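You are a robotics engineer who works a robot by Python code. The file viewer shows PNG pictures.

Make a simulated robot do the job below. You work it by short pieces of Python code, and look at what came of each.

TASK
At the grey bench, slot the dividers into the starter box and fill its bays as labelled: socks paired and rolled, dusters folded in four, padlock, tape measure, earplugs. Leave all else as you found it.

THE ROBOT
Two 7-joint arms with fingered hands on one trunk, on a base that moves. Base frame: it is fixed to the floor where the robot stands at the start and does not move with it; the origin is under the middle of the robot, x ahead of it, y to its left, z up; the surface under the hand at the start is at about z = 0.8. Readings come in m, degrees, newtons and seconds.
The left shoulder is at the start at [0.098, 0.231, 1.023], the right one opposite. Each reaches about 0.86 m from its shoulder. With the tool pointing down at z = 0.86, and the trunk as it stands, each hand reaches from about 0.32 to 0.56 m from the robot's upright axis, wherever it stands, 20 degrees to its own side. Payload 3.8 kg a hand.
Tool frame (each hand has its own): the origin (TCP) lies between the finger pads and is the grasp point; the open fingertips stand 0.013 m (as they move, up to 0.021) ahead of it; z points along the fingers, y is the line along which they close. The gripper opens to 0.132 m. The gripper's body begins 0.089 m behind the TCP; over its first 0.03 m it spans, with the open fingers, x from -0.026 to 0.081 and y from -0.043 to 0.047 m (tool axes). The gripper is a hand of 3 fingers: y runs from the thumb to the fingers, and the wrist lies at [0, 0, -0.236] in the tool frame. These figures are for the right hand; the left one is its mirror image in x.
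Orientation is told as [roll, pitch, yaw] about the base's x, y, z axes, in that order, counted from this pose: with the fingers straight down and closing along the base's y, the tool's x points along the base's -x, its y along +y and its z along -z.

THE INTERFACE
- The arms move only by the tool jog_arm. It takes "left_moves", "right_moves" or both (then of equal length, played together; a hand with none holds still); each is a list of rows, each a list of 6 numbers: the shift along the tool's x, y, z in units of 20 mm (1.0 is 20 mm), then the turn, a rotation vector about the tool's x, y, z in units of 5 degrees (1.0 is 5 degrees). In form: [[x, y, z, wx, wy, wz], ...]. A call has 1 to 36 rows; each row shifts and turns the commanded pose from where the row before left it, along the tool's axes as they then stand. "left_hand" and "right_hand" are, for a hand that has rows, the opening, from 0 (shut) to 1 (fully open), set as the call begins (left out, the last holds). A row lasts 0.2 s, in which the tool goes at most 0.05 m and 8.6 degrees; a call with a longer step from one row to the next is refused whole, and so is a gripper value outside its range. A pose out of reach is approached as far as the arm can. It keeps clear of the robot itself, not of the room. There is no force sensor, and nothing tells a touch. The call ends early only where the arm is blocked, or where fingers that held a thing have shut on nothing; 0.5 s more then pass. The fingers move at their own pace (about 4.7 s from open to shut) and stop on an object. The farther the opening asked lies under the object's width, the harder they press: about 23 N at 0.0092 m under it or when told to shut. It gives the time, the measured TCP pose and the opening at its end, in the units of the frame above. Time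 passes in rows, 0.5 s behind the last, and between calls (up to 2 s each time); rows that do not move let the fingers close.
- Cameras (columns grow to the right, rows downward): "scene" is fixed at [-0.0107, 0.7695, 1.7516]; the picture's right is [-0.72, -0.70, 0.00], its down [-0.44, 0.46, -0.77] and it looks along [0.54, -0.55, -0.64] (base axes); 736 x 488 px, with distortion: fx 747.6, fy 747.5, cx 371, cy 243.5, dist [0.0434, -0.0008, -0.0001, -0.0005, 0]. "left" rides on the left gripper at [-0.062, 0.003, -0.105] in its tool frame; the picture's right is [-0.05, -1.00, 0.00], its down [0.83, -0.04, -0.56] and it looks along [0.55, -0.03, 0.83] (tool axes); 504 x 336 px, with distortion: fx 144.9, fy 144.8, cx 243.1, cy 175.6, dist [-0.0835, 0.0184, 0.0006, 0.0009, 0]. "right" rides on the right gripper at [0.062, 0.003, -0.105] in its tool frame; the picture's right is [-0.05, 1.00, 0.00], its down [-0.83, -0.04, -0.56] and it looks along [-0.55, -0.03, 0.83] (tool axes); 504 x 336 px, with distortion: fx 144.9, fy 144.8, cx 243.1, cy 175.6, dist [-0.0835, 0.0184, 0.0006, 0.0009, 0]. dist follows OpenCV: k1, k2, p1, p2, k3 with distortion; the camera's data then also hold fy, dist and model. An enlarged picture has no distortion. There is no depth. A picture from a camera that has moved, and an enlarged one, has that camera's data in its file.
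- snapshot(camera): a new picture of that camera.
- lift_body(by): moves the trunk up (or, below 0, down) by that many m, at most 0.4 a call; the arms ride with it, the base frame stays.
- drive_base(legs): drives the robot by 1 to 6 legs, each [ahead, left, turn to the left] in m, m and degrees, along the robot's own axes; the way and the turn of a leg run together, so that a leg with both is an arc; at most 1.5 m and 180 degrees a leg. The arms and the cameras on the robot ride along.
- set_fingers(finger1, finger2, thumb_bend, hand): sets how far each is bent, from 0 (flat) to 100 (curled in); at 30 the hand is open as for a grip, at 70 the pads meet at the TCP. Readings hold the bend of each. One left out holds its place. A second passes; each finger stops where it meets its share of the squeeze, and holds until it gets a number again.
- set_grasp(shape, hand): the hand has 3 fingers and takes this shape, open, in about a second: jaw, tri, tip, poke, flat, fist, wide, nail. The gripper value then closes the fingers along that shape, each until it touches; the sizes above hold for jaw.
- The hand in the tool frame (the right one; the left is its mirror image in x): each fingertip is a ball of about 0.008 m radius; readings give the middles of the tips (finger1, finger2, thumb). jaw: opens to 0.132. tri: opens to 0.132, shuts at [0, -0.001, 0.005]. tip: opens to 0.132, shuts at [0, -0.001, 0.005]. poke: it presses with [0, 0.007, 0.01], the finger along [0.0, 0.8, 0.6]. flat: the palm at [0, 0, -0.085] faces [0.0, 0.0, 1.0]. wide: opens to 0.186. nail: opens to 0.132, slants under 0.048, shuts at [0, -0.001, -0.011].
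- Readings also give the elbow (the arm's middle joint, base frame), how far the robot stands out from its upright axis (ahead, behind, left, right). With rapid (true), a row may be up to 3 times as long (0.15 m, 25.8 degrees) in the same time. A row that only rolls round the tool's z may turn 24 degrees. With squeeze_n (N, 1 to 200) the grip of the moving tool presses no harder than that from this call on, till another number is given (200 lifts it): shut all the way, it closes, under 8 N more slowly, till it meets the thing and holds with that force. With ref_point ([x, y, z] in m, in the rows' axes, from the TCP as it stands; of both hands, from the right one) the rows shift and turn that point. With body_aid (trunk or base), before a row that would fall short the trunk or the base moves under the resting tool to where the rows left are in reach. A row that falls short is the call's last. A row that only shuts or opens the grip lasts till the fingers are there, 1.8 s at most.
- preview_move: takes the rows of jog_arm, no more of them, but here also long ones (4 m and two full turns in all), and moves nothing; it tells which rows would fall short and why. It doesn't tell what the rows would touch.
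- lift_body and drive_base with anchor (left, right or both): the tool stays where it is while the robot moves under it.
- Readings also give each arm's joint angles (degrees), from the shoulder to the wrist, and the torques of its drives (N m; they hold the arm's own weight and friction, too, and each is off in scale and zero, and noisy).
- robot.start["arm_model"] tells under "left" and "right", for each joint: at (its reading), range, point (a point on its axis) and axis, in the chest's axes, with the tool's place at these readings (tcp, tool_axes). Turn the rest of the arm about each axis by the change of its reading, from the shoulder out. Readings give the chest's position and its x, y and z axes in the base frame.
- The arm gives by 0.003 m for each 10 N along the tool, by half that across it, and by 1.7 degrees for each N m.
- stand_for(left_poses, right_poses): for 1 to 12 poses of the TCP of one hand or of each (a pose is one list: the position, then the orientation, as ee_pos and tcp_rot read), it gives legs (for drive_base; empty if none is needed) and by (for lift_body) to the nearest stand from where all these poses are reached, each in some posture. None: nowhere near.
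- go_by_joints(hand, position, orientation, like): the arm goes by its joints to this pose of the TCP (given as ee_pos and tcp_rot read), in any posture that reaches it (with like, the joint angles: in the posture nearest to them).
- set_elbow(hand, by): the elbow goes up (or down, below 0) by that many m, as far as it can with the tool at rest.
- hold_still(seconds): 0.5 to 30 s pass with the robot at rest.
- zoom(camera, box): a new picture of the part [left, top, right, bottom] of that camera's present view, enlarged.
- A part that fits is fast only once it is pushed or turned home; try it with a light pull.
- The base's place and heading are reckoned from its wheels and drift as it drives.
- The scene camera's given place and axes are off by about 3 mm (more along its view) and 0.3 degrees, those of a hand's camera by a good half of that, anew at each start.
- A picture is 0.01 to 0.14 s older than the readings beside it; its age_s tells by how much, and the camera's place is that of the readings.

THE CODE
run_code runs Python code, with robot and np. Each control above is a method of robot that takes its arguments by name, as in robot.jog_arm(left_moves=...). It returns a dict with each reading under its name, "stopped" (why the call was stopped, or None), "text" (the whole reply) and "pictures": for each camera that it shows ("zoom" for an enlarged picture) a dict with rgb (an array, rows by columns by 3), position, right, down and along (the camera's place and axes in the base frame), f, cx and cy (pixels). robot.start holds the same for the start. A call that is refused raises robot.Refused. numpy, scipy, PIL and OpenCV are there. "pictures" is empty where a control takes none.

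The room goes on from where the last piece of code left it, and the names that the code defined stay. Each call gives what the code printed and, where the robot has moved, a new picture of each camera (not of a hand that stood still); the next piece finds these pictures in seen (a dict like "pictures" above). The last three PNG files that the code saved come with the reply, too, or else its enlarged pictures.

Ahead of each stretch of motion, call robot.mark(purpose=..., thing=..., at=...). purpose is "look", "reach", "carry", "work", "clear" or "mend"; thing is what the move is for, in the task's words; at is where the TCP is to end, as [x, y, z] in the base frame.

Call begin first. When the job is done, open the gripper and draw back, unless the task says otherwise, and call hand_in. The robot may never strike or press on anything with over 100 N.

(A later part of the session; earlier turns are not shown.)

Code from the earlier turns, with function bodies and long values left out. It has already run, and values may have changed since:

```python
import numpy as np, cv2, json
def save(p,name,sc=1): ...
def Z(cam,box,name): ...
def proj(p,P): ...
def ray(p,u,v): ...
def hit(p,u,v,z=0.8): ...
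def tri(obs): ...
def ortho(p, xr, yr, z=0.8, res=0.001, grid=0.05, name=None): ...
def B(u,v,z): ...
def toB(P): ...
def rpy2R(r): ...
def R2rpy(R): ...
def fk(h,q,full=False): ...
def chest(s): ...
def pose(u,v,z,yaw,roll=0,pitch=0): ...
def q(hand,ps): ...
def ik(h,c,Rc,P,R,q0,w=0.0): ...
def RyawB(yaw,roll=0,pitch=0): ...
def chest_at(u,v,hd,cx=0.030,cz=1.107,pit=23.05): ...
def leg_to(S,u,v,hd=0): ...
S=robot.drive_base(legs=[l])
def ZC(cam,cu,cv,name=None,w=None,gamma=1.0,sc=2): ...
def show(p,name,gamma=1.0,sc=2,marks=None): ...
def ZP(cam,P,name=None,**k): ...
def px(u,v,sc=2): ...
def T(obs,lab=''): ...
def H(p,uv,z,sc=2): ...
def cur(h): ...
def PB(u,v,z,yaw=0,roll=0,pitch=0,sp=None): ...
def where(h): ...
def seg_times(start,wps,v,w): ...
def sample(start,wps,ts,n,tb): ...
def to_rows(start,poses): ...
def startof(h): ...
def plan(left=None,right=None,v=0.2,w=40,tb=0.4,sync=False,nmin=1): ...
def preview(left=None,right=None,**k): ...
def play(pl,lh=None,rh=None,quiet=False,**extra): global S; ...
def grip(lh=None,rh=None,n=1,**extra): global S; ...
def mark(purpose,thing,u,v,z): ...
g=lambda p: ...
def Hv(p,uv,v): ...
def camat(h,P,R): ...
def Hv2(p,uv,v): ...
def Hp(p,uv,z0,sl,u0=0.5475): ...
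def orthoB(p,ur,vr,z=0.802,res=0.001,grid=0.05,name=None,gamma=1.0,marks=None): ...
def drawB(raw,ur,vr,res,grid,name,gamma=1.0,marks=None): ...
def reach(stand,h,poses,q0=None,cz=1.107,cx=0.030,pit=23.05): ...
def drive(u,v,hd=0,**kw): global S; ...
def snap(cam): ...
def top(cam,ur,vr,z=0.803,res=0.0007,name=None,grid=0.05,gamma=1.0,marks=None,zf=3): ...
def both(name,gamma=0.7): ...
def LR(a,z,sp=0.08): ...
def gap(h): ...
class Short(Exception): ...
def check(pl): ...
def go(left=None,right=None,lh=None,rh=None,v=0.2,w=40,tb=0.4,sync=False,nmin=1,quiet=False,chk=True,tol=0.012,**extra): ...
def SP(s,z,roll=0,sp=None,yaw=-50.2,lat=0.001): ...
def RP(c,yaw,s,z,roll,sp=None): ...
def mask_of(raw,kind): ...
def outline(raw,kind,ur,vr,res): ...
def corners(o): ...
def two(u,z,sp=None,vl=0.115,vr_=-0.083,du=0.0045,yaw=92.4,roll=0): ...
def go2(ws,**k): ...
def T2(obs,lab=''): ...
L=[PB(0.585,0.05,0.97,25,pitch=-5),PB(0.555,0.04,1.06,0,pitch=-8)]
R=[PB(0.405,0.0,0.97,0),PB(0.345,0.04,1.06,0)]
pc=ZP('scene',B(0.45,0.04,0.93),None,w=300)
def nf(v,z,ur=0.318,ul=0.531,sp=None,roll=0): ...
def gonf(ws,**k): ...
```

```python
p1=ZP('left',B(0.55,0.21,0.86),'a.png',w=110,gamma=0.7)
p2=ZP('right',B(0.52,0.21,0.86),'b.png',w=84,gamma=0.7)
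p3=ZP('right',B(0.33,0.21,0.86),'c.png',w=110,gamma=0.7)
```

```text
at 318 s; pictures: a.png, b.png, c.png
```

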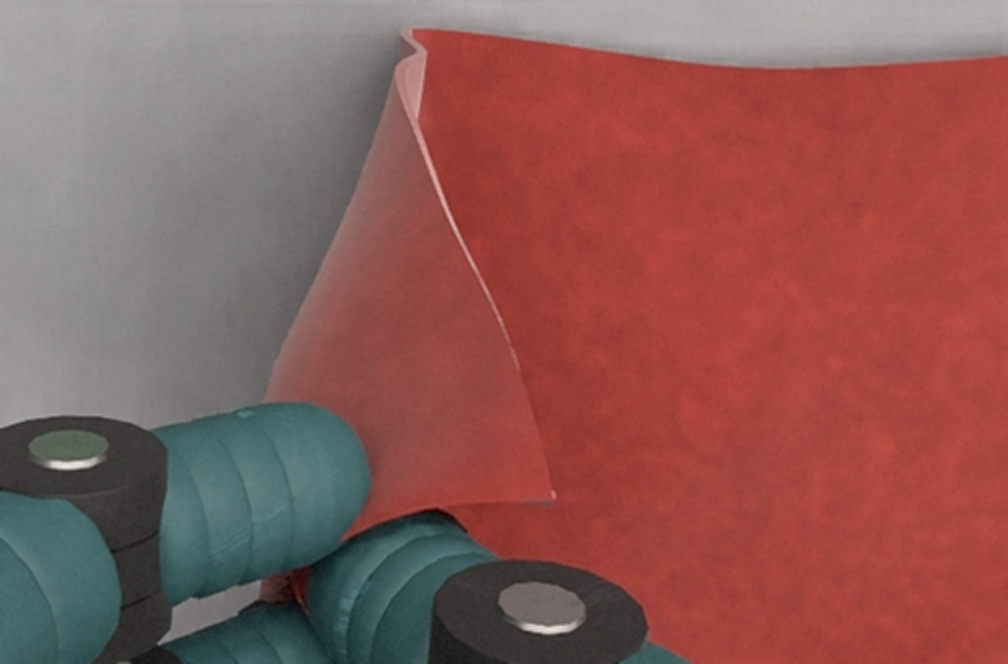

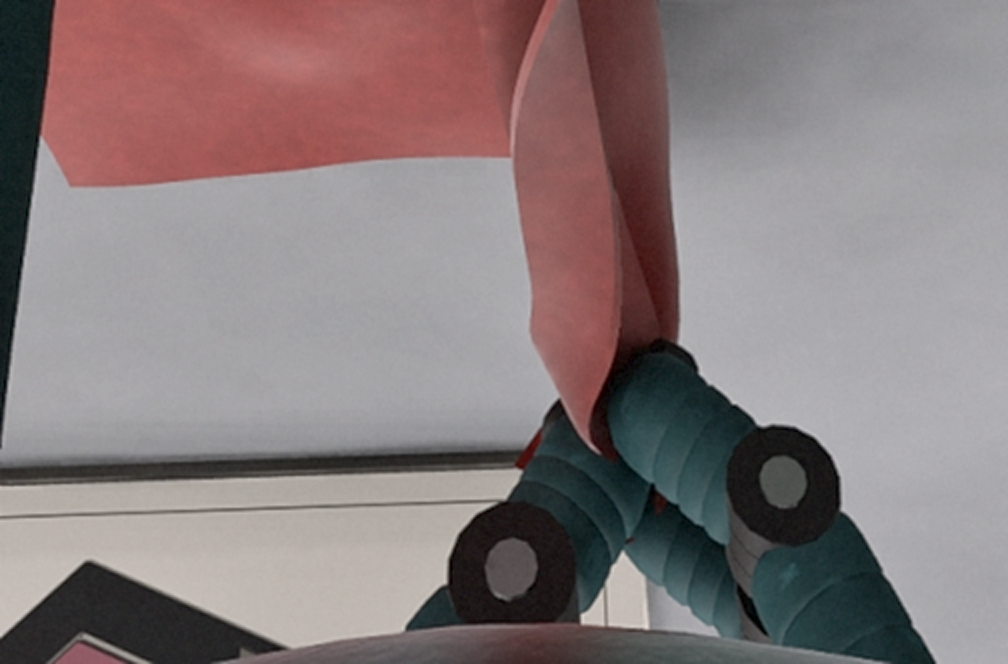

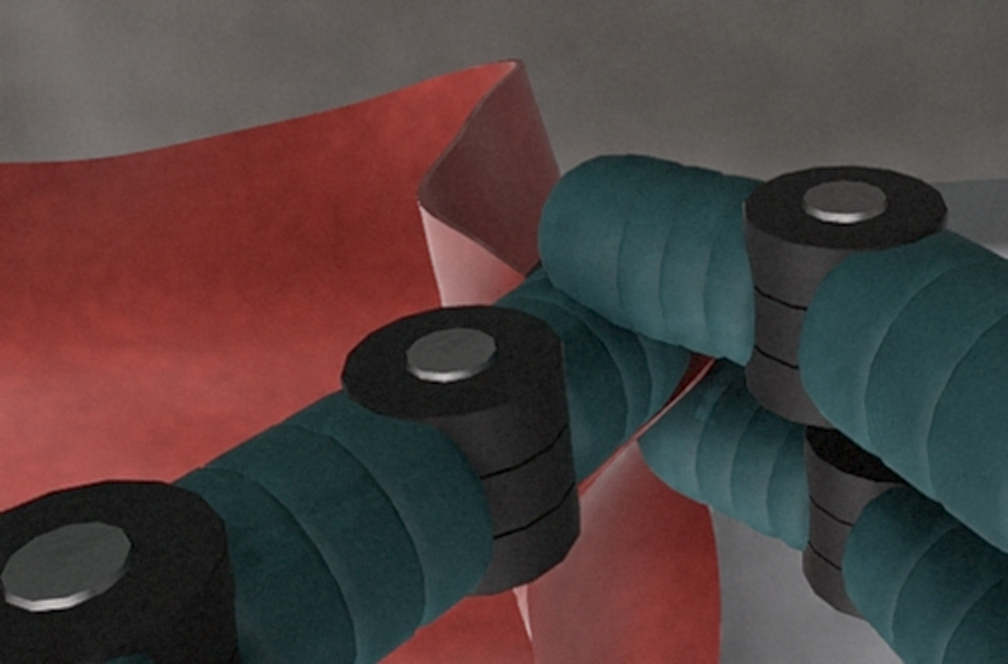

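```python
def nf2(vl,vr,zl,zr=None,ur=0.320,ul=0.533,roll=0,sp=None):
    return PB(ul,vl,zl,0,pitch=-8,roll=roll,sp=sp),PB(ur,vr,zl if zr is None else zr,0,roll=roll,sp=sp)
mark('work','red duster',0.32,0.135,0.84)
gonf([nf2(0.205,0.19,0.872,0.88,roll=-15),nf2(0.172,0.135,0.842,0.845,roll=-30)],v=0.1)
print(gap('left'),gap('right'))
r=top('right',(0.28,0.64),(-0.03,0.30),z=0.806,res=0.0005,name='tr.png',grid=0.05,gamma=0.8)
r=top('left',(0.28,0.64),(-0.03,0.30),z=0.806,res=0.0005,name='tl.png',grid=0.05,gamma=0.8)
both('b.png')
```

```text
left [  0.5311   0.1706   0.8422 -29.8     -7.9     -0.2   ] err mm [-1.9 -1.4  0.2] deg [ 0.2  0.1 -0.2] grip 0.0 t 319.9
right [  0.3218   0.1352   0.8461 -29.7      0.1      0.    ] err mm [1.8 0.2 1.1] deg [ 0.3  0.1 -0. ] grip 0.0 t 319.9
[0.0111 0.01  ] [0.0029 0.0101]
at 320 s; pictures: scene, right, left, tr.png, tl.png, b.png
```

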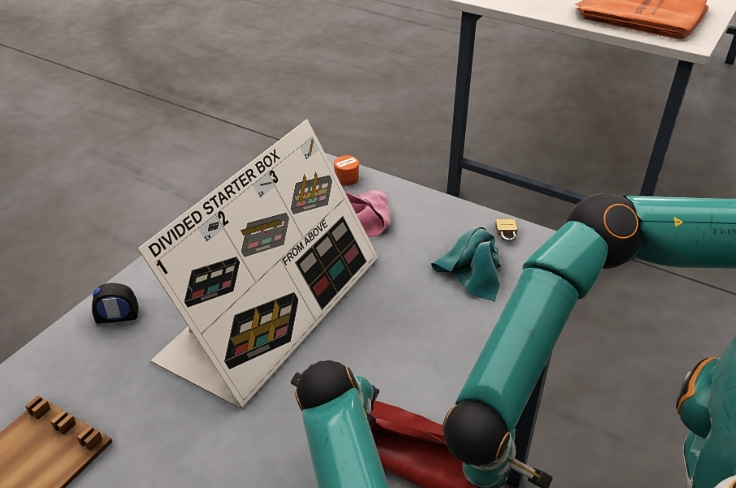

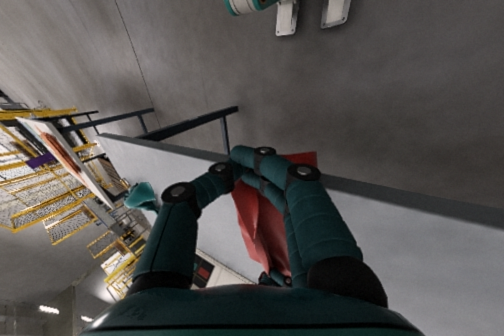

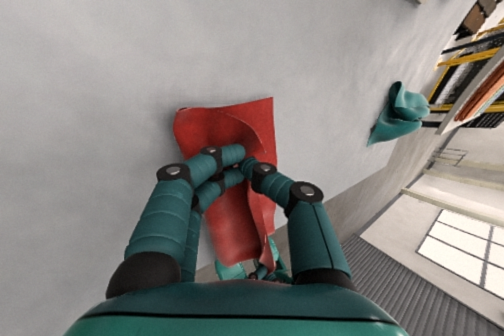

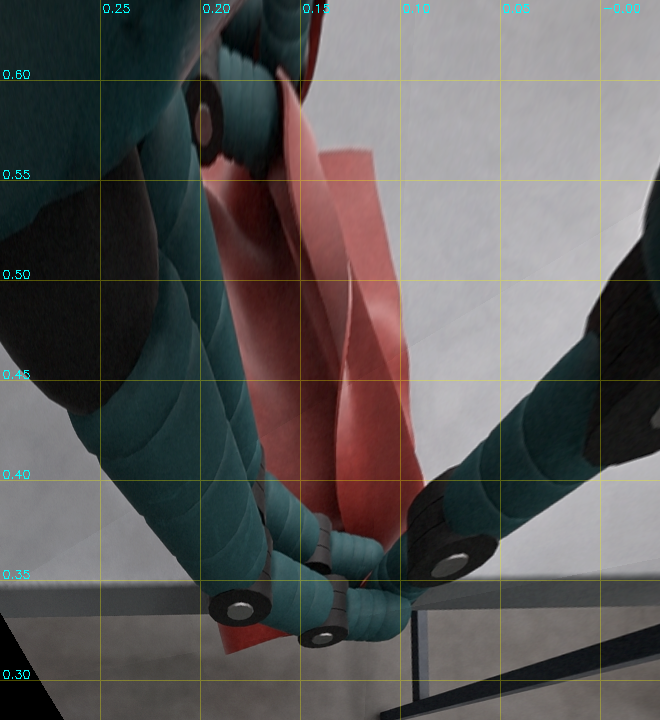

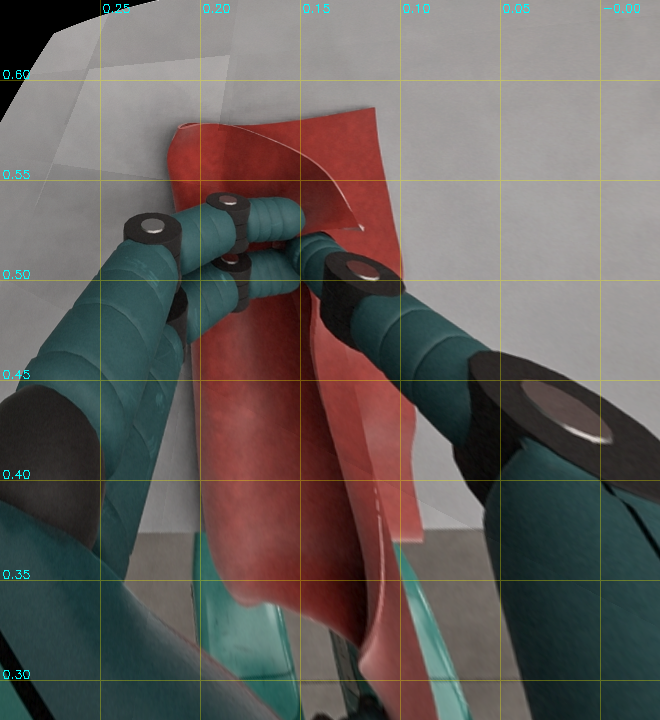

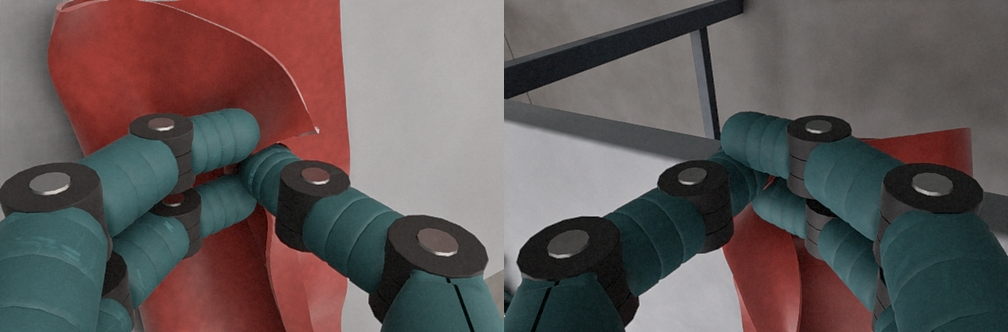

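```python
p1=ZP('left',B(0.50,0.15,0.82),'a.png',w=200,gamma=0.7)
p2=ZP('right',B(0.48,0.15,0.82),'b.png',w=130,gamma=0.7)
p3=ZP('scene',B(0.46,0.15,0.82),'c.png',w=160,gamma=0.7)
```

```text
at 320 s; pictures: a.png, b.png, c.png
```

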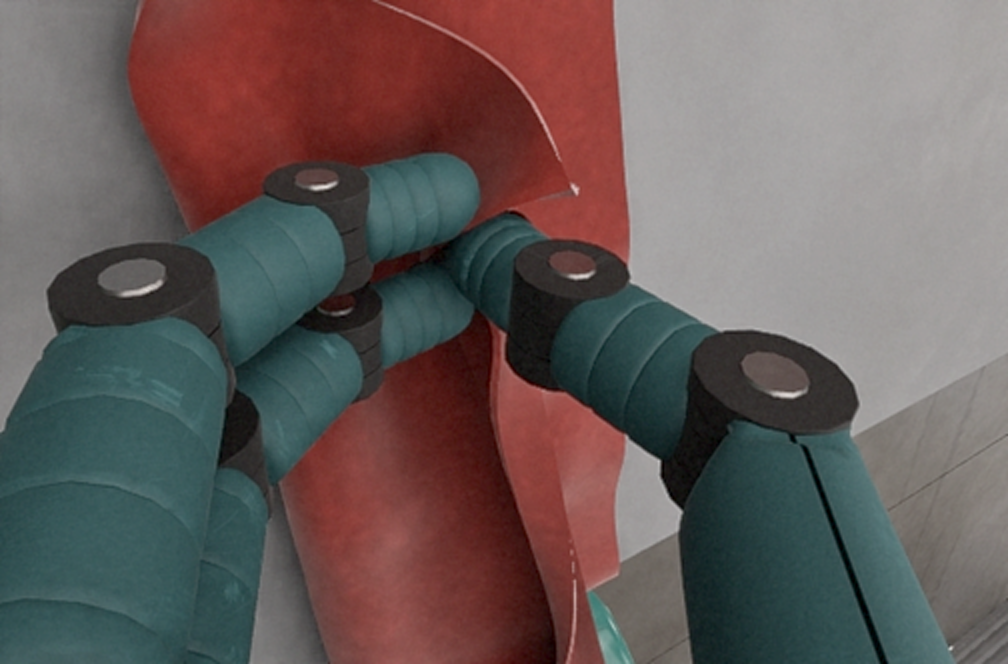

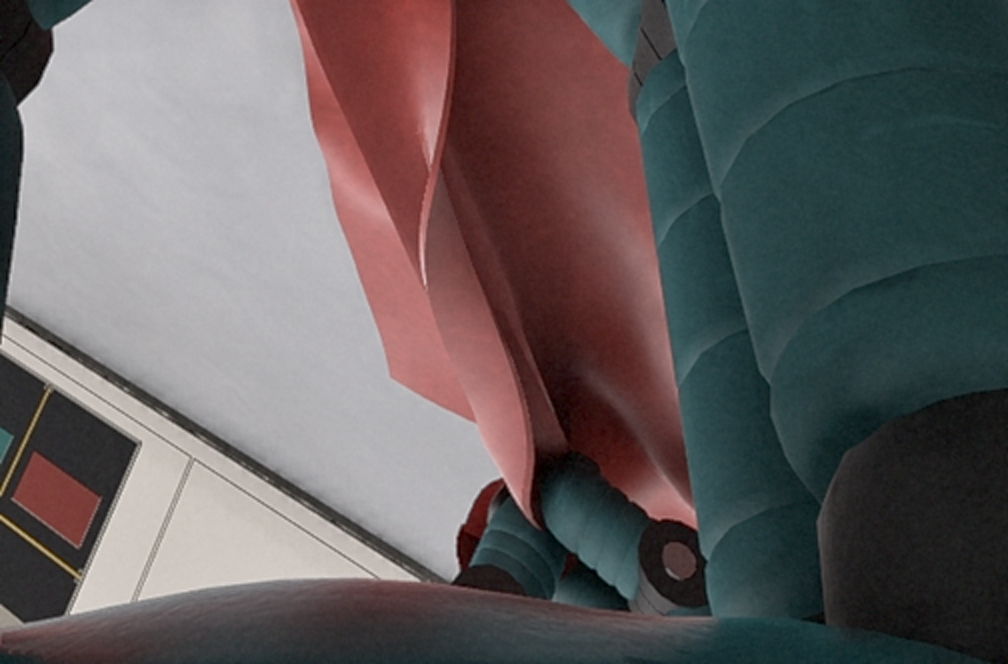

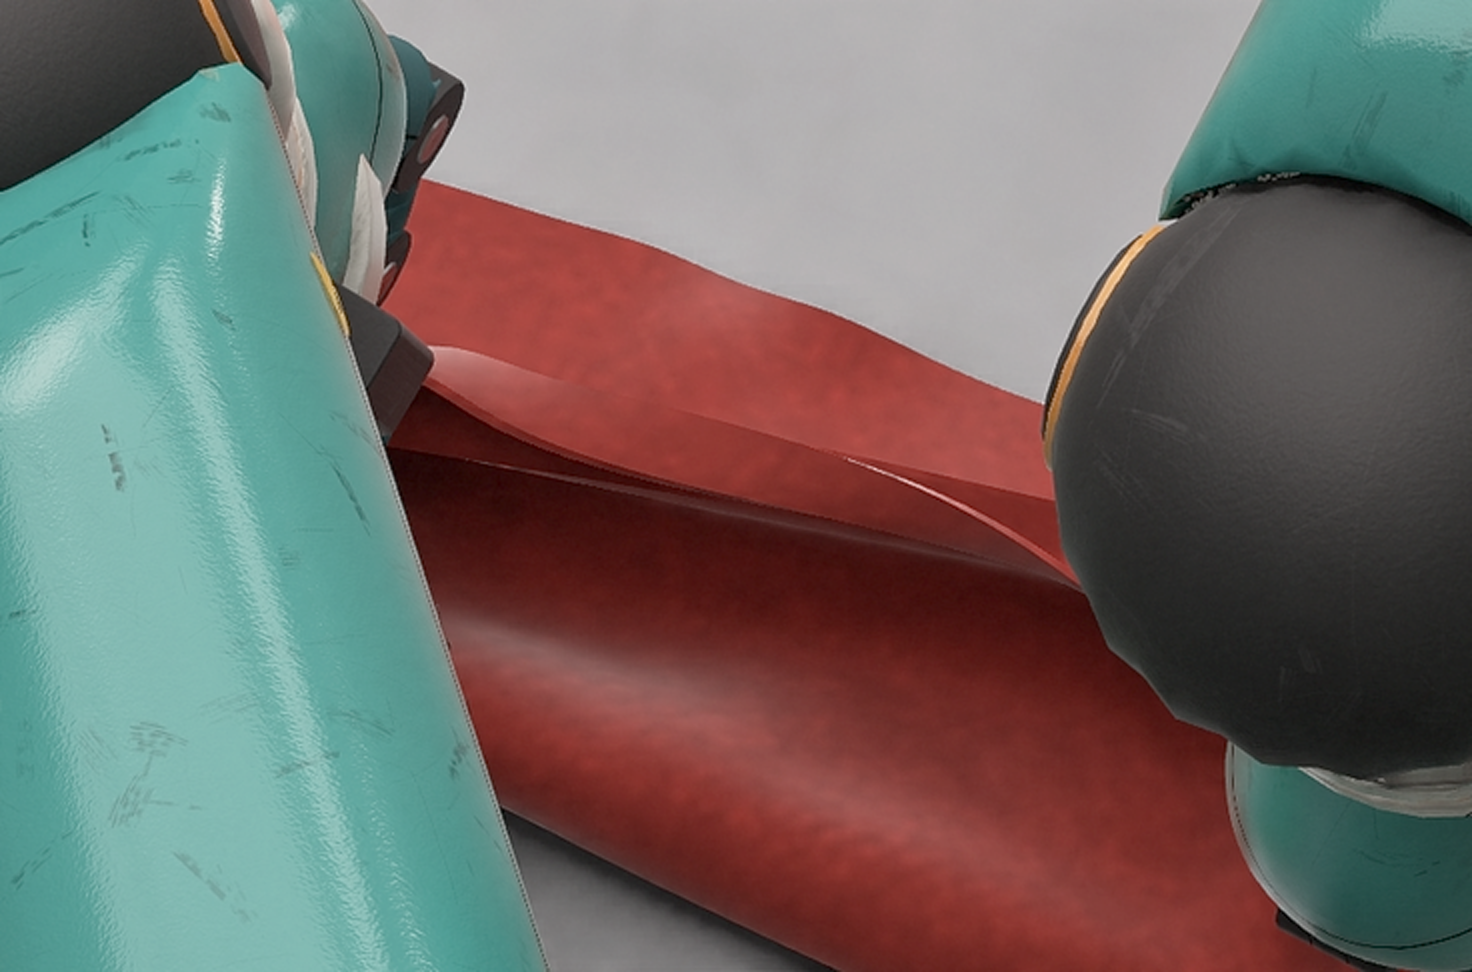

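```python
mark('work','red duster',0.32,0.165,0.845)
gonf([nf2(0.205,0.18,0.875,0.89,roll=-10),nf2(0.232,0.21,0.866,0.884,roll=0),nf2(0.228,0.20,0.852,0.862,roll=0),nf2(0.202,0.165,0.838,0.842,roll=0)],v=0.1,tb=0.25)
print(gap('left'),gap('right'))
r=top('right',(0.28,0.64),(-0.03,0.30),z=0.806,res=0.0005,name='tr.png',grid=0.05,gamma=0.8)
r=top('left',(0.28,0.64),(-0.03,0.30),z=0.806,res=0.0005,name='tl.png',grid=0.05,gamma=0.8)
p3=ZP('scene',B(0.46,0.15,0.82),'c.png',w=200,gamma=0.7)
```

```text
left [ 0.5306  0.2016  0.8381 -0.1    -7.6     0.1   ] err mm [-2.4 -0.4  0.1] deg [-0.1  0.4  0.1] grip 0.0 t 322.5
right [0.3213 0.1662 0.8427 0.     0.     0.1   ] err mm [1.3 1.2 0.7] deg [0.  0.  0.1] grip 0.0 t 322.5
[0.012  0.0109] [0.0029 0.0101]
at 323 s; pictures: scene, right, left, tr.png, tl.png, c.png
```

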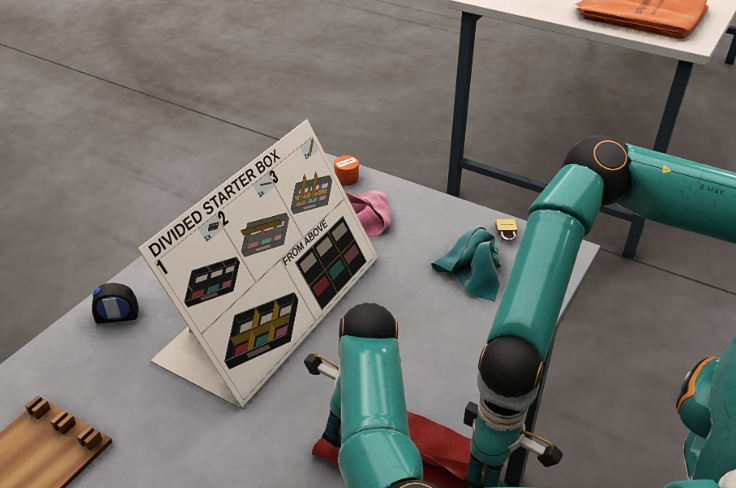

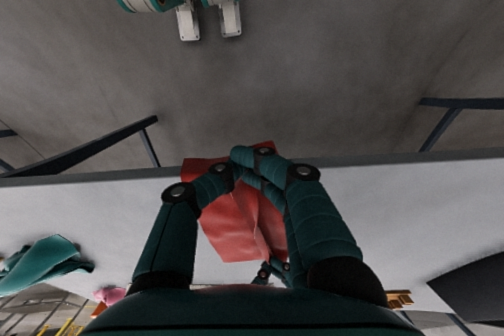

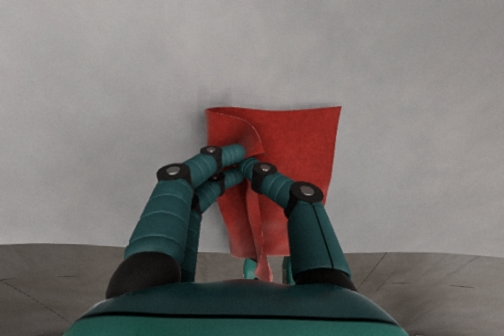

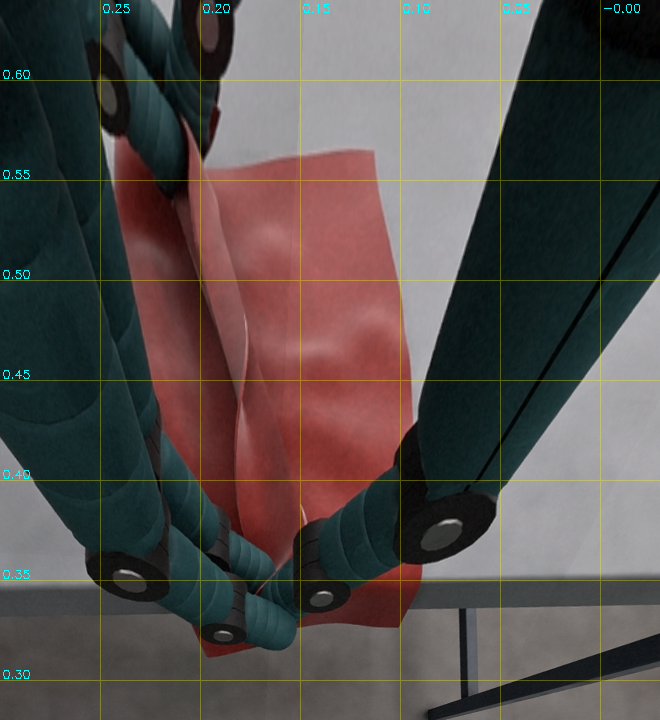

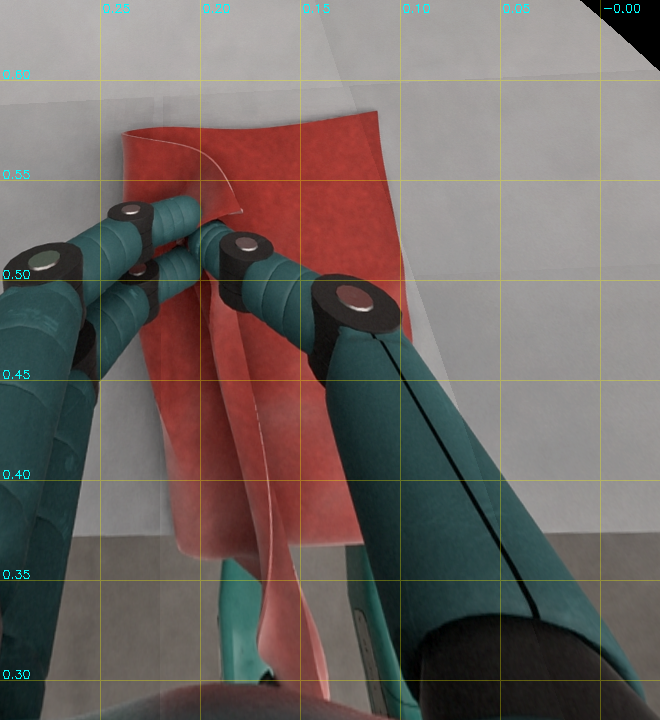

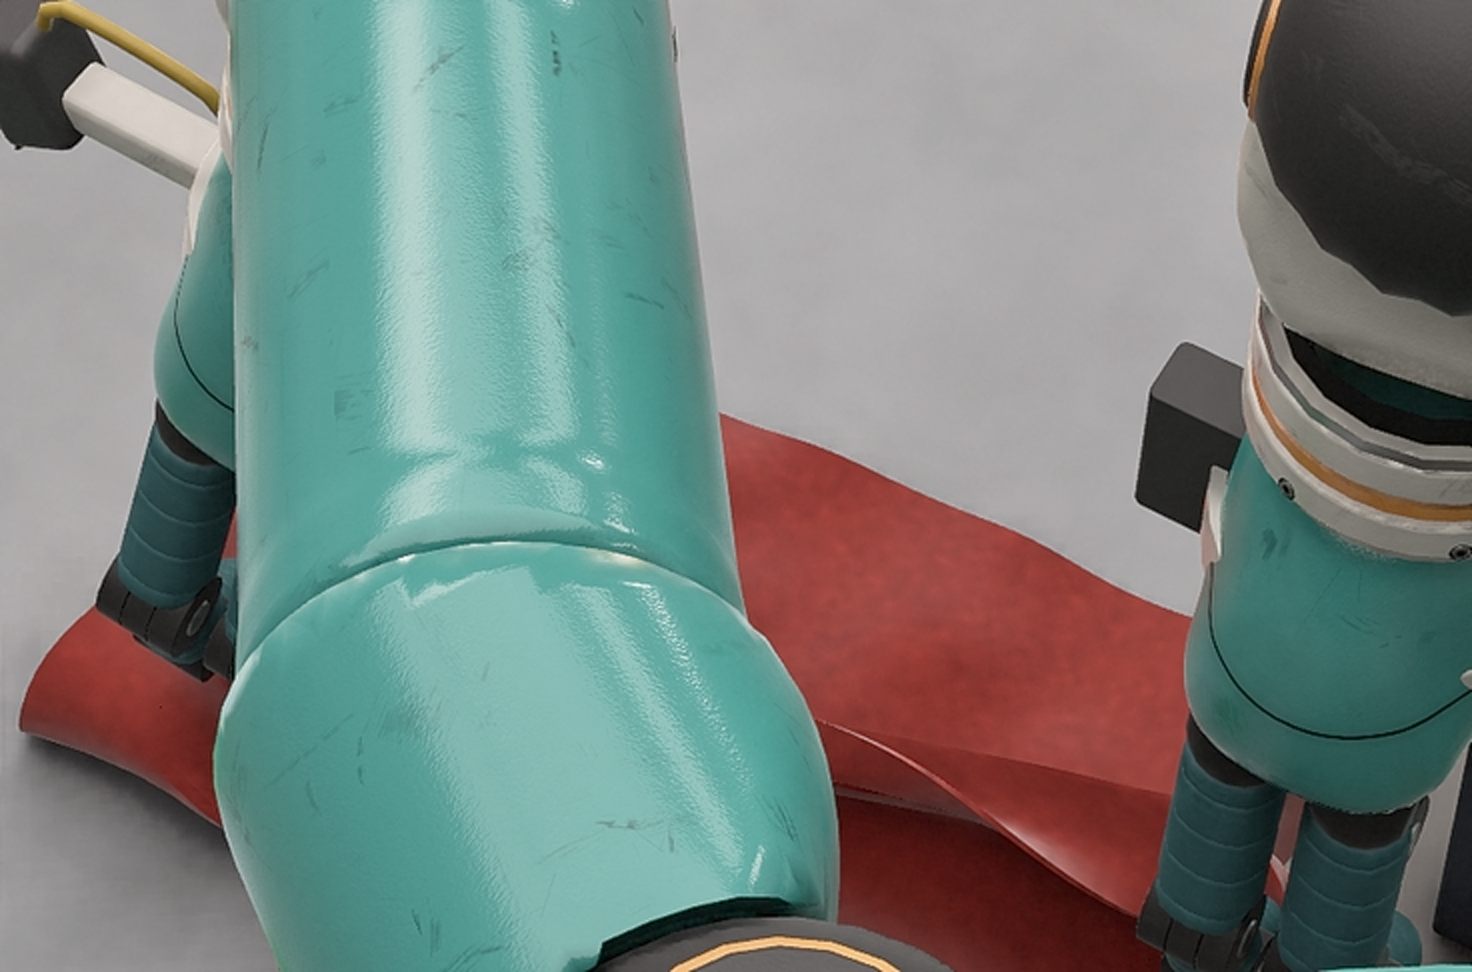

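```python
gonf([nf2(0.183,0.132,0.828,0.822)],v=0.08)
mark('clear','red duster',0.30,0.12,0.90)
grip(lh=0.22,rh=0.22)
gonf([nf2(0.175,0.125,0.86,0.86),nf2(0.185,0.115,0.92,0.92,ur=0.30,ul=0.50)],v=0.12)
r=top('right',(0.28,0.64),(-0.03,0.30),z=0.806,res=0.0005,name='tr.png',grid=0.05,gamma=0.8)
r=top('left',(0.28,0.64),(-0.03,0.30),z=0.806,res=0.0005,name='tl.png',grid=0.05,gamma=0.8)
p3=ZP('scene',B(0.46,0.15,0.82),'c.png',w=200,gamma=0.7)
```

```text
left [ 0.5305  0.1821  0.8286 -0.     -7.6    -0.1   ] err mm [-2.5 -0.9  0.6] deg [ 0.   0.4 -0.1] grip 0.0 t 324.1
right [ 0.3224  0.1331  0.8227  0.     -0.1     0.1   ] err mm [2.4 1.1 0.7] deg [ 0.  -0.1  0.1] grip 0.0 t 324.1
left [ 0.5322  0.1832  0.8282  0.1    -7.9     0.1   ] grip 0.0297 [61.0, 61.0, 61.0] None
right [ 0.3197  0.1324  0.8217 -0.      0.1    -0.    ] grip 0.0292 [61.0, 61.0, 61.0] None
left [ 0.4997  0.1842  0.9197 -0.     -7.9     0.1   ] err mm [-0.3 -0.8 -0.3] deg [-0.   0.1  0.1] grip 0.0294 t 327.9
right [ 0.3003  0.1151  0.9196 -0.1     0.     -0.    ] err mm [ 0.3  0.1 -0.4] deg [-0.1 -0.  -0. ] grip 0.0292 t 327.9
at 328 s; pictures: scene, right, left, tr.png, tl.png, c.png
```

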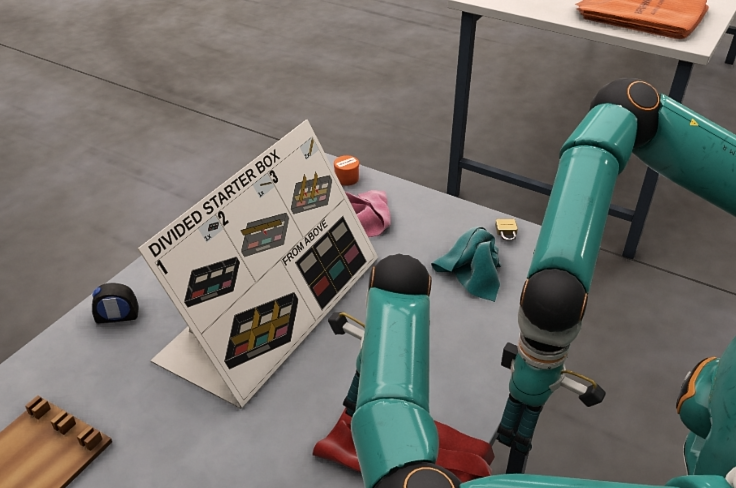

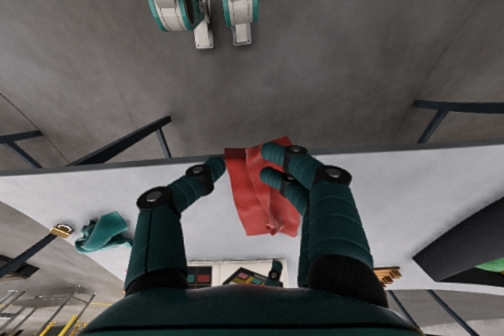

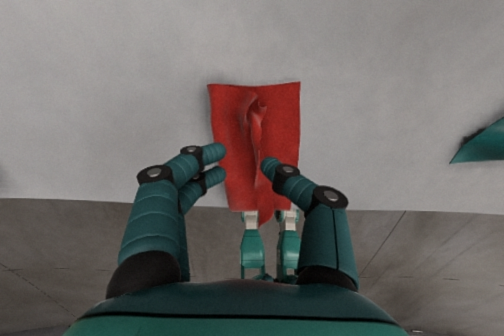

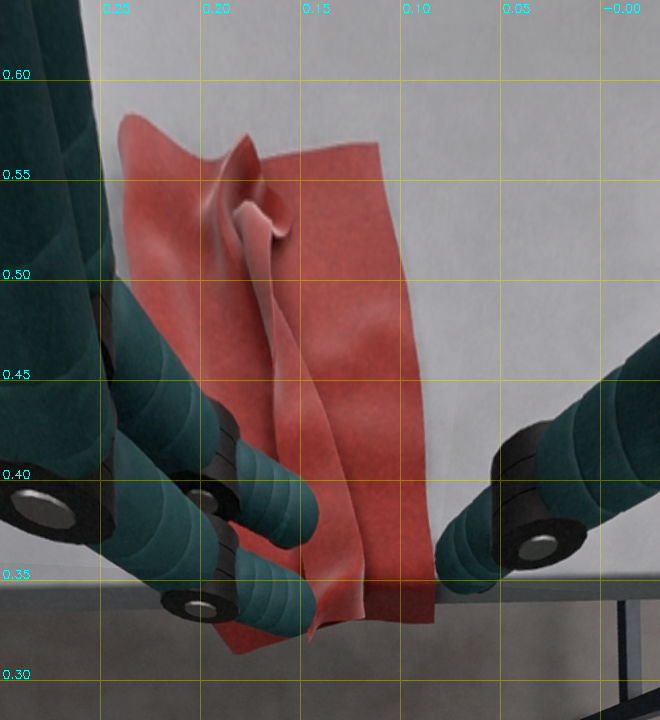

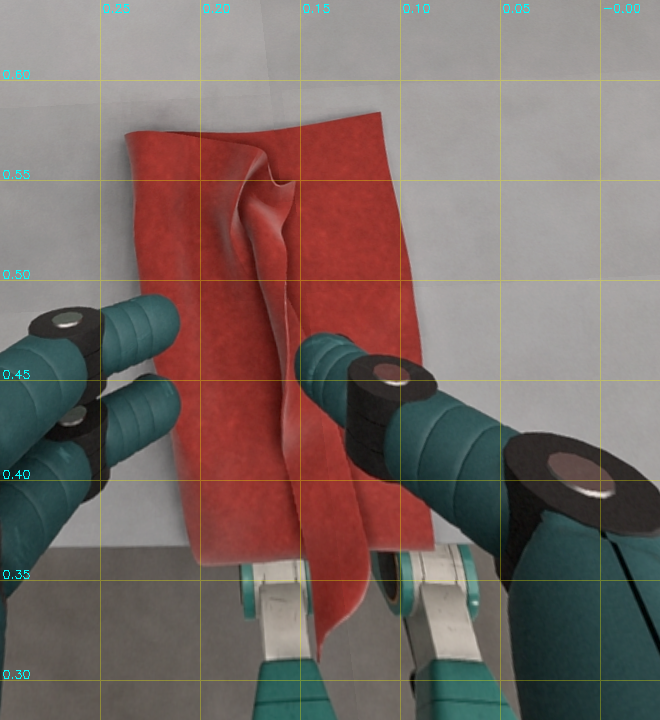

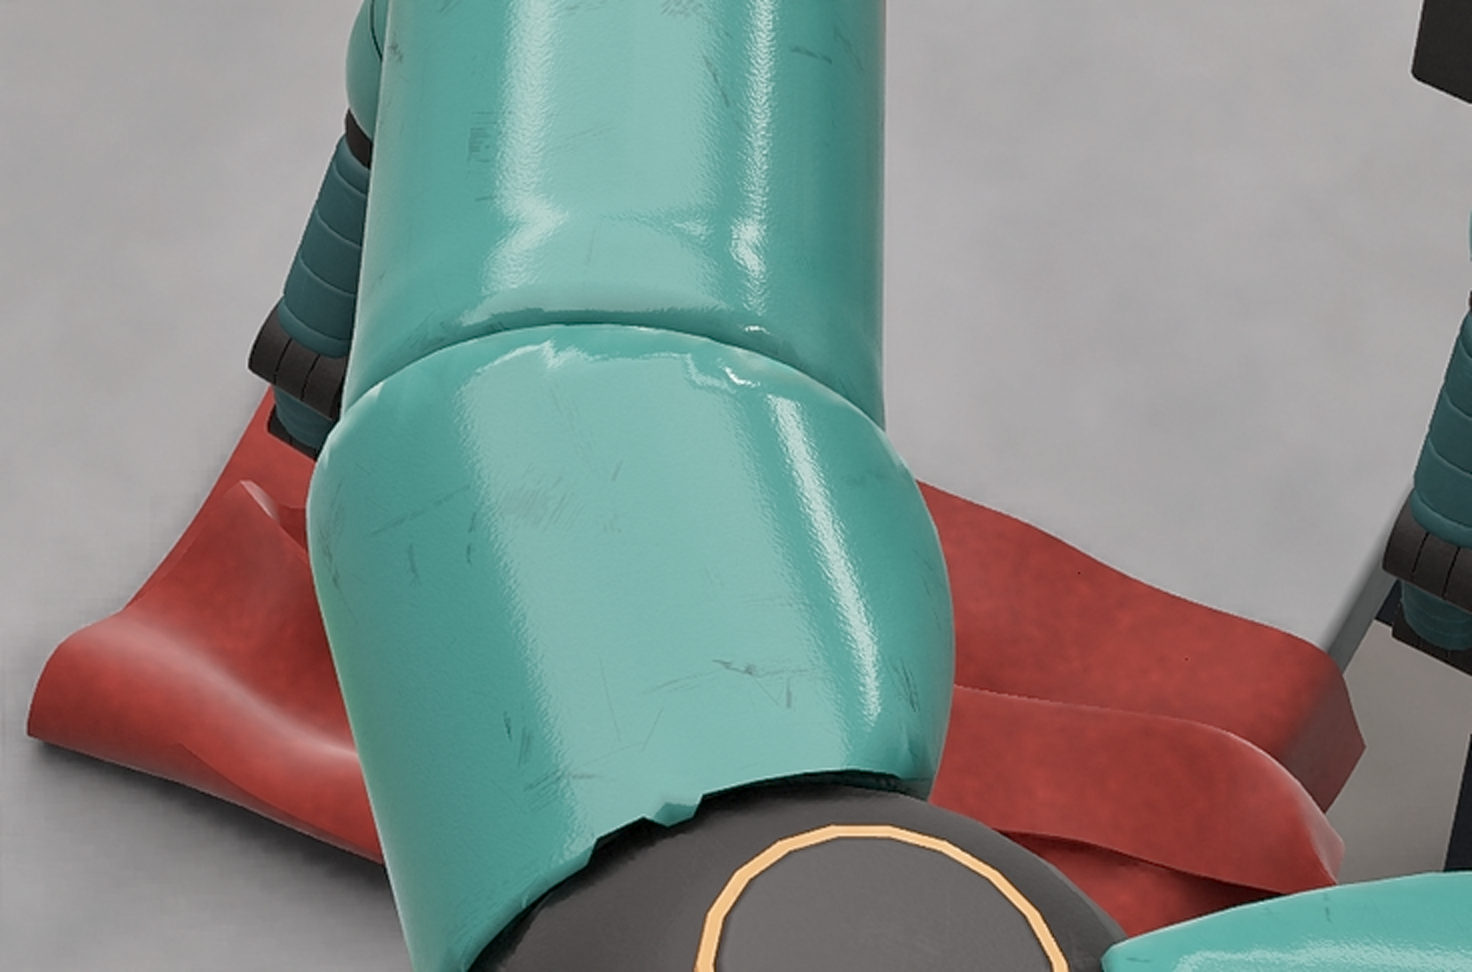

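```python
p1=ZP('left',B(0.54,0.17,0.815),'a.png',w=84,gamma=0.7)
p2=ZP('right',B(0.52,0.17,0.815),'b.png',w=60,gamma=0.7)
p3=ZP('right',B(0.36,0.14,0.81),'c.png',w=110,gamma=0.7)
```

```text
at 328 s; pictures: a.png, b.png, c.png
```

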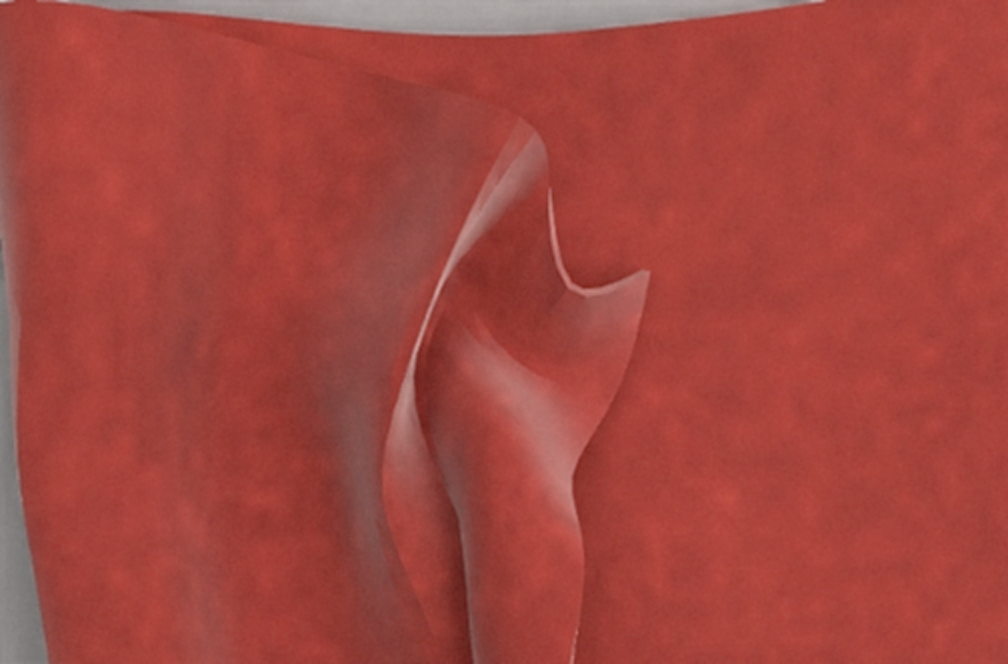

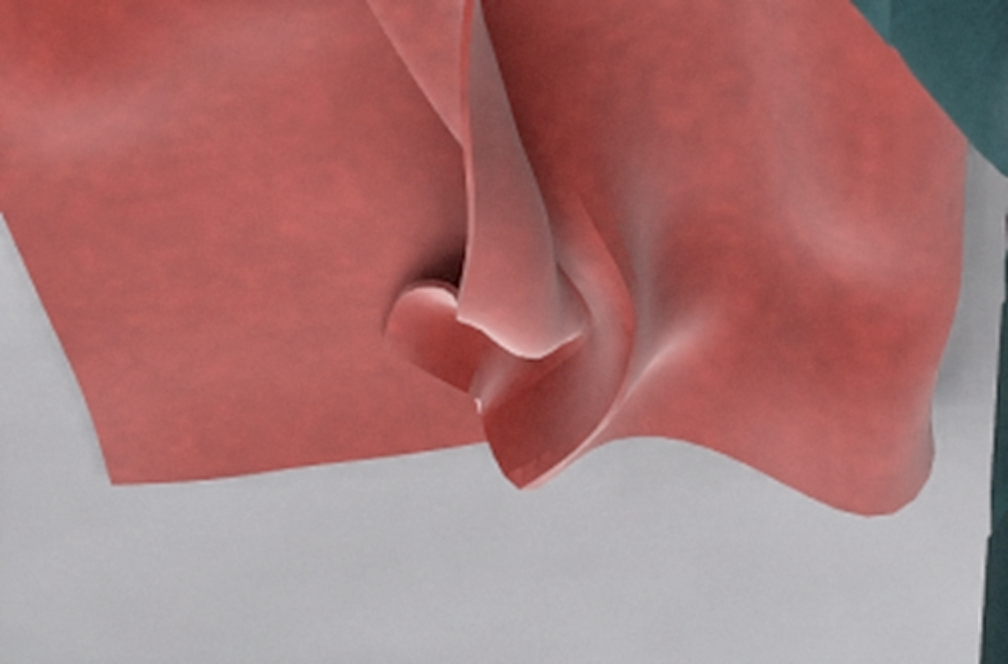

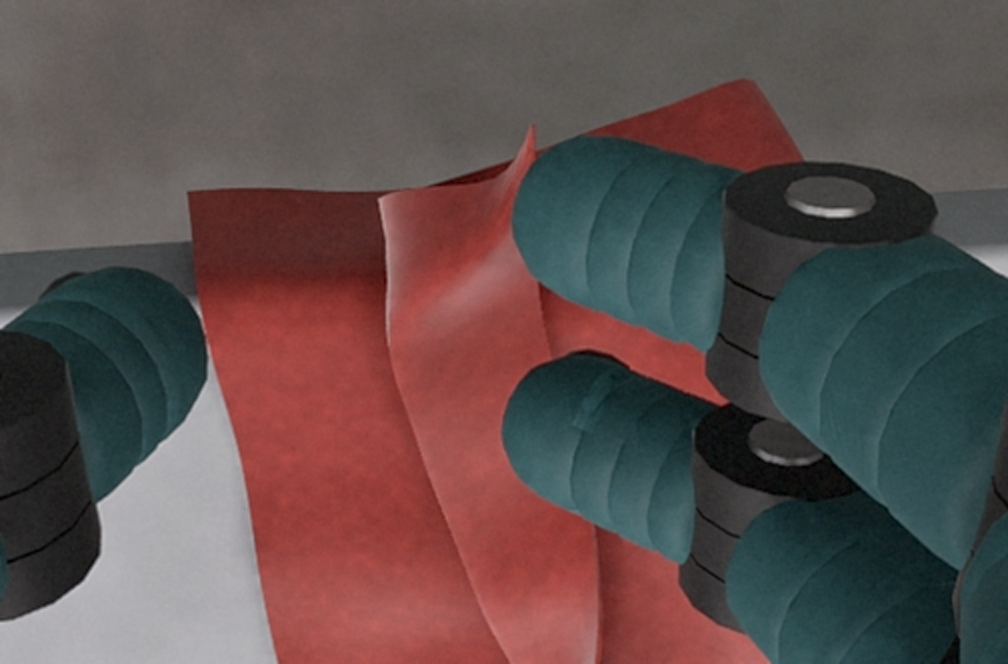

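```python
T2([(p1,650,272),(p2,478,403)],'cornerB?')
T2([(p1,650,272),(p2,388,335)],'cornerB alt')
T2([(p1,535,130),(p2,520,488)],'ridge1 end')
T2([(p1,575,480),(p2,420,283)],'edge pt')
T2([(p1,820,2),(p2,111,484)],'C')
print(S['left_fingertips'],S['right_fingertips'])
print(PB(0.5,0.1,0.9,0,roll=20))
print(H(p1,(600,350),0.81),H(p1,(650,272),0.812),H(p1,(575,480),0.815))
```

```text
cornerB? [0.5477 0.1607 0.8109] [array([-31.9,   7.5]), array([-24.5,   8.6])]
cornerB alt [0.5493 0.1535 0.7954] [array([-11.5,   2.3]), array([-9.1,  3.1])]
ridge1 end [0.5632 0.172  0.8135] [array([-13.4,   3. ]), array([-10. ,   2.9])]
edge pt [0.5243 0.1591 0.804 ] [array([-1. ,  0.2]), array([-0.9,  0.4])]
C [0.5833 0.1216 0.7931] [array([45.3, -6.1]), array([ 30.8, -10.4])]
[[-0.0121, 0.0234, 0.0057], [0.0117, 0.0226, 0.0046], [0.0004, -0.0244, 0.0046]] [[0.012, 0.0233, 0.0059], [-0.0128, 0.0216, 0.006], [0.0002, -0.0242, 0.0048]]
(array([0.4658, 0.2075, 0.9   ]), array([[-0.9755, -0.2066, -0.0752],
       [-0.2198,  0.9167,  0.3337],
       [ 0.    ,  0.342 , -0.9397]]), None)
[0.5406 0.1581 0.81  ] [0.5497 0.1532 0.812 ] [0.5254 0.1602 0.815 ]
at 328 s; pictures: none, as the robot has not moved
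```

```python
def tipPB(u,v,z,off,yaw=0,roll=0,pitch=0,sp=None):
    p,Rm,_=PB(u,v,z,yaw,roll=roll,pitch=pitch)
    return (p-Rm@np.array(off),Rm,sp)
th=[0,-0.0285,0.0046]; fi=[0,0.0275,0.0055]
mark('work','red duster',0.568,0.135,0.82)
L=[tipPB(0.540,0.159,0.84,th,roll=25),tipPB(0.540,0.159,0.8085,th,roll=25,sp=0.06)]
R=[tipPB(0.375,0.168,0.85,fi,roll=-20),tipPB(0.375,0.168,0.819,fi,roll=-20,sp=0.06)]
go(left=L,right=R,lh=0.3,rh=0.3,v=0.12,sync=True,tb=0.2)
p1=ZP('left',B(0.54,0.17,0.815),'a.png',w=110,gamma=0.7)
p3=ZP('right',B(0.375,0.15,0.81),'c.png',w=110,gamma=0.7)
```

```text
left [ 0.5402  0.1821  0.8255 24.9    -0.1    -0.1   ] err mm [ 0.2 -0.8  0.8] deg [-0.1 -0.1 -0.1] grip 0.0389 t 330.8
right [  0.3749   0.1444   0.8335 -20.       0.3     -0.1   ] err mm [-0.1  0.4 -0.1] deg [ 0.   0.3 -0.1] grip 0.0397 t 330.8
at 331 s; pictures: scene, right, left, a.png, c.png
```

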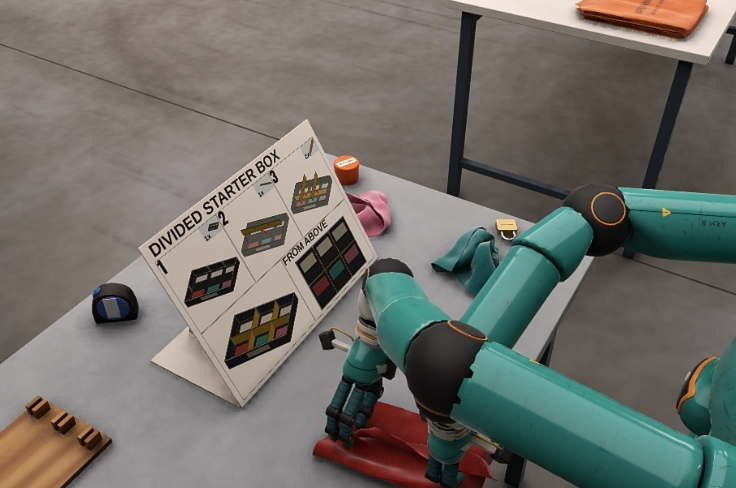

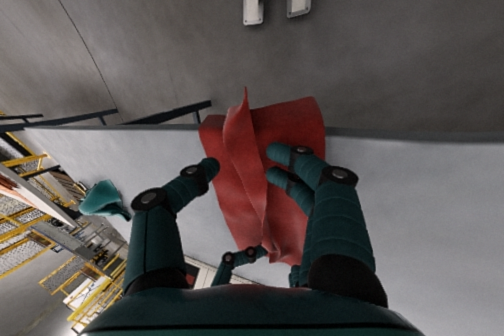

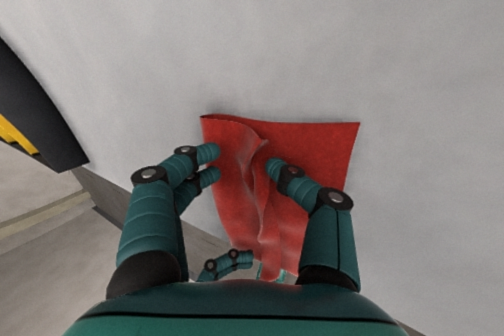

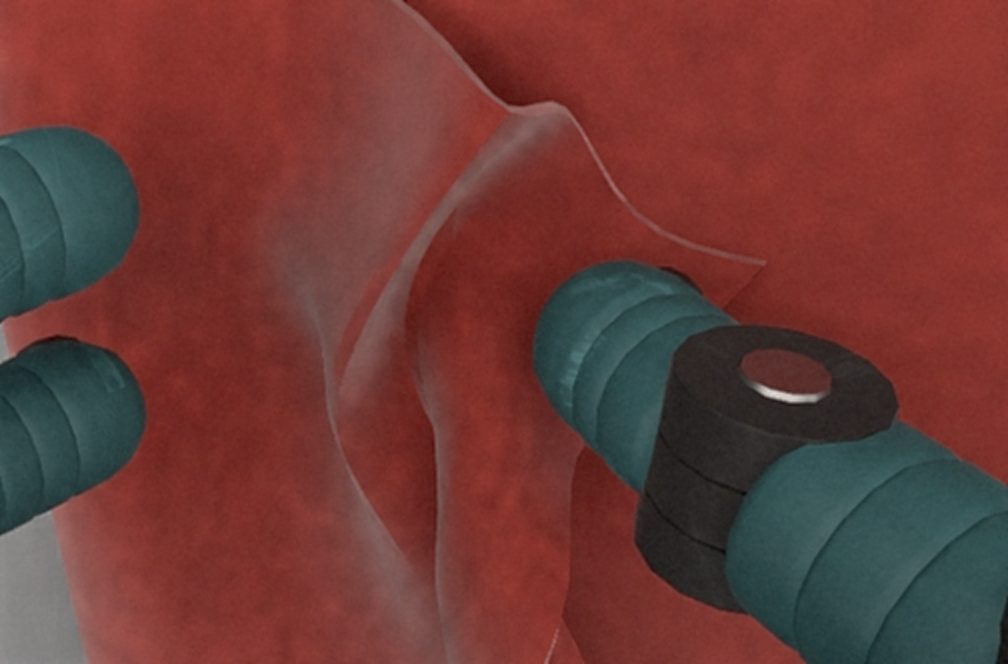

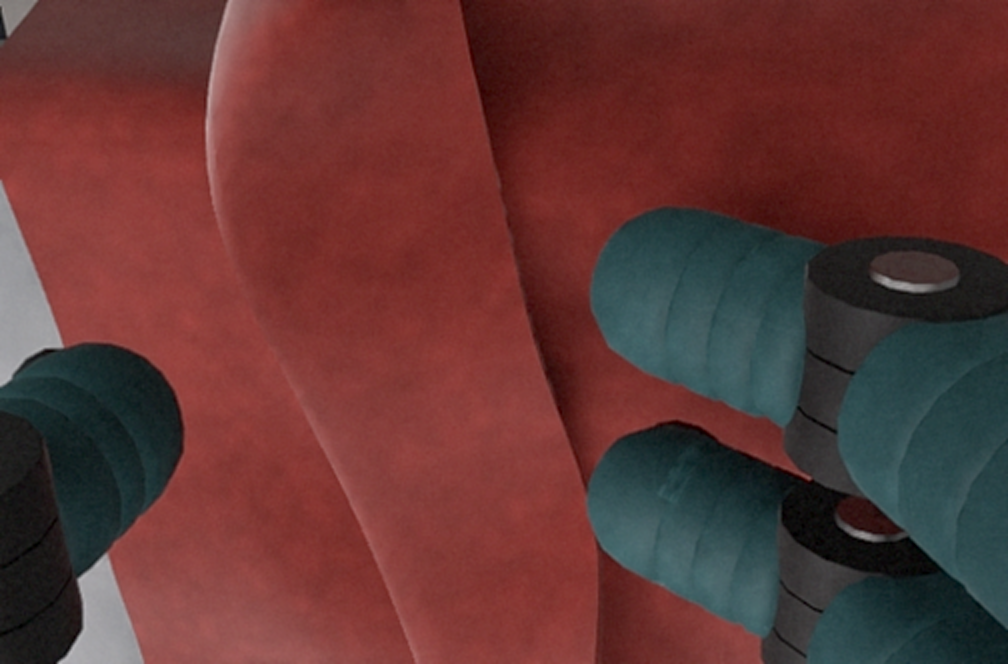

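```python
L=[tipPB(0.548,0.146,0.8085,th,roll=25),tipPB(0.564,0.120,0.8085,th,roll=25)]
R=[tipPB(0.375,0.145,0.816,fi,roll=-20),tipPB(0.373,0.09,0.816,fi,roll=-20)]
go(left=L,right=R,v=0.05,sync=True,tb=0.2)
p1=ZP('left',B(0.55,0.15,0.815),'a.png',w=170,gamma=0.7)
p3=ZP('right',B(0.375,0.12,0.81),'c.png',w=170,gamma=0.7)
```

```text
left [ 0.5635  0.1433  0.8259 25.     -0.1    -0.1   ] err mm [-0.5 -0.6  1.2] deg [-0.  -0.1 -0.1] grip 0.0397 t 333.0
right [  0.3724   0.0665   0.8305 -19.8      0.2     -0.1   ] err mm [-0.6  0.4 -0.1] deg [ 0.2  0.2 -0.1] grip 0.0397 t 333.0
at 333 s; pictures: scene, right, left, a.png, c.png
```

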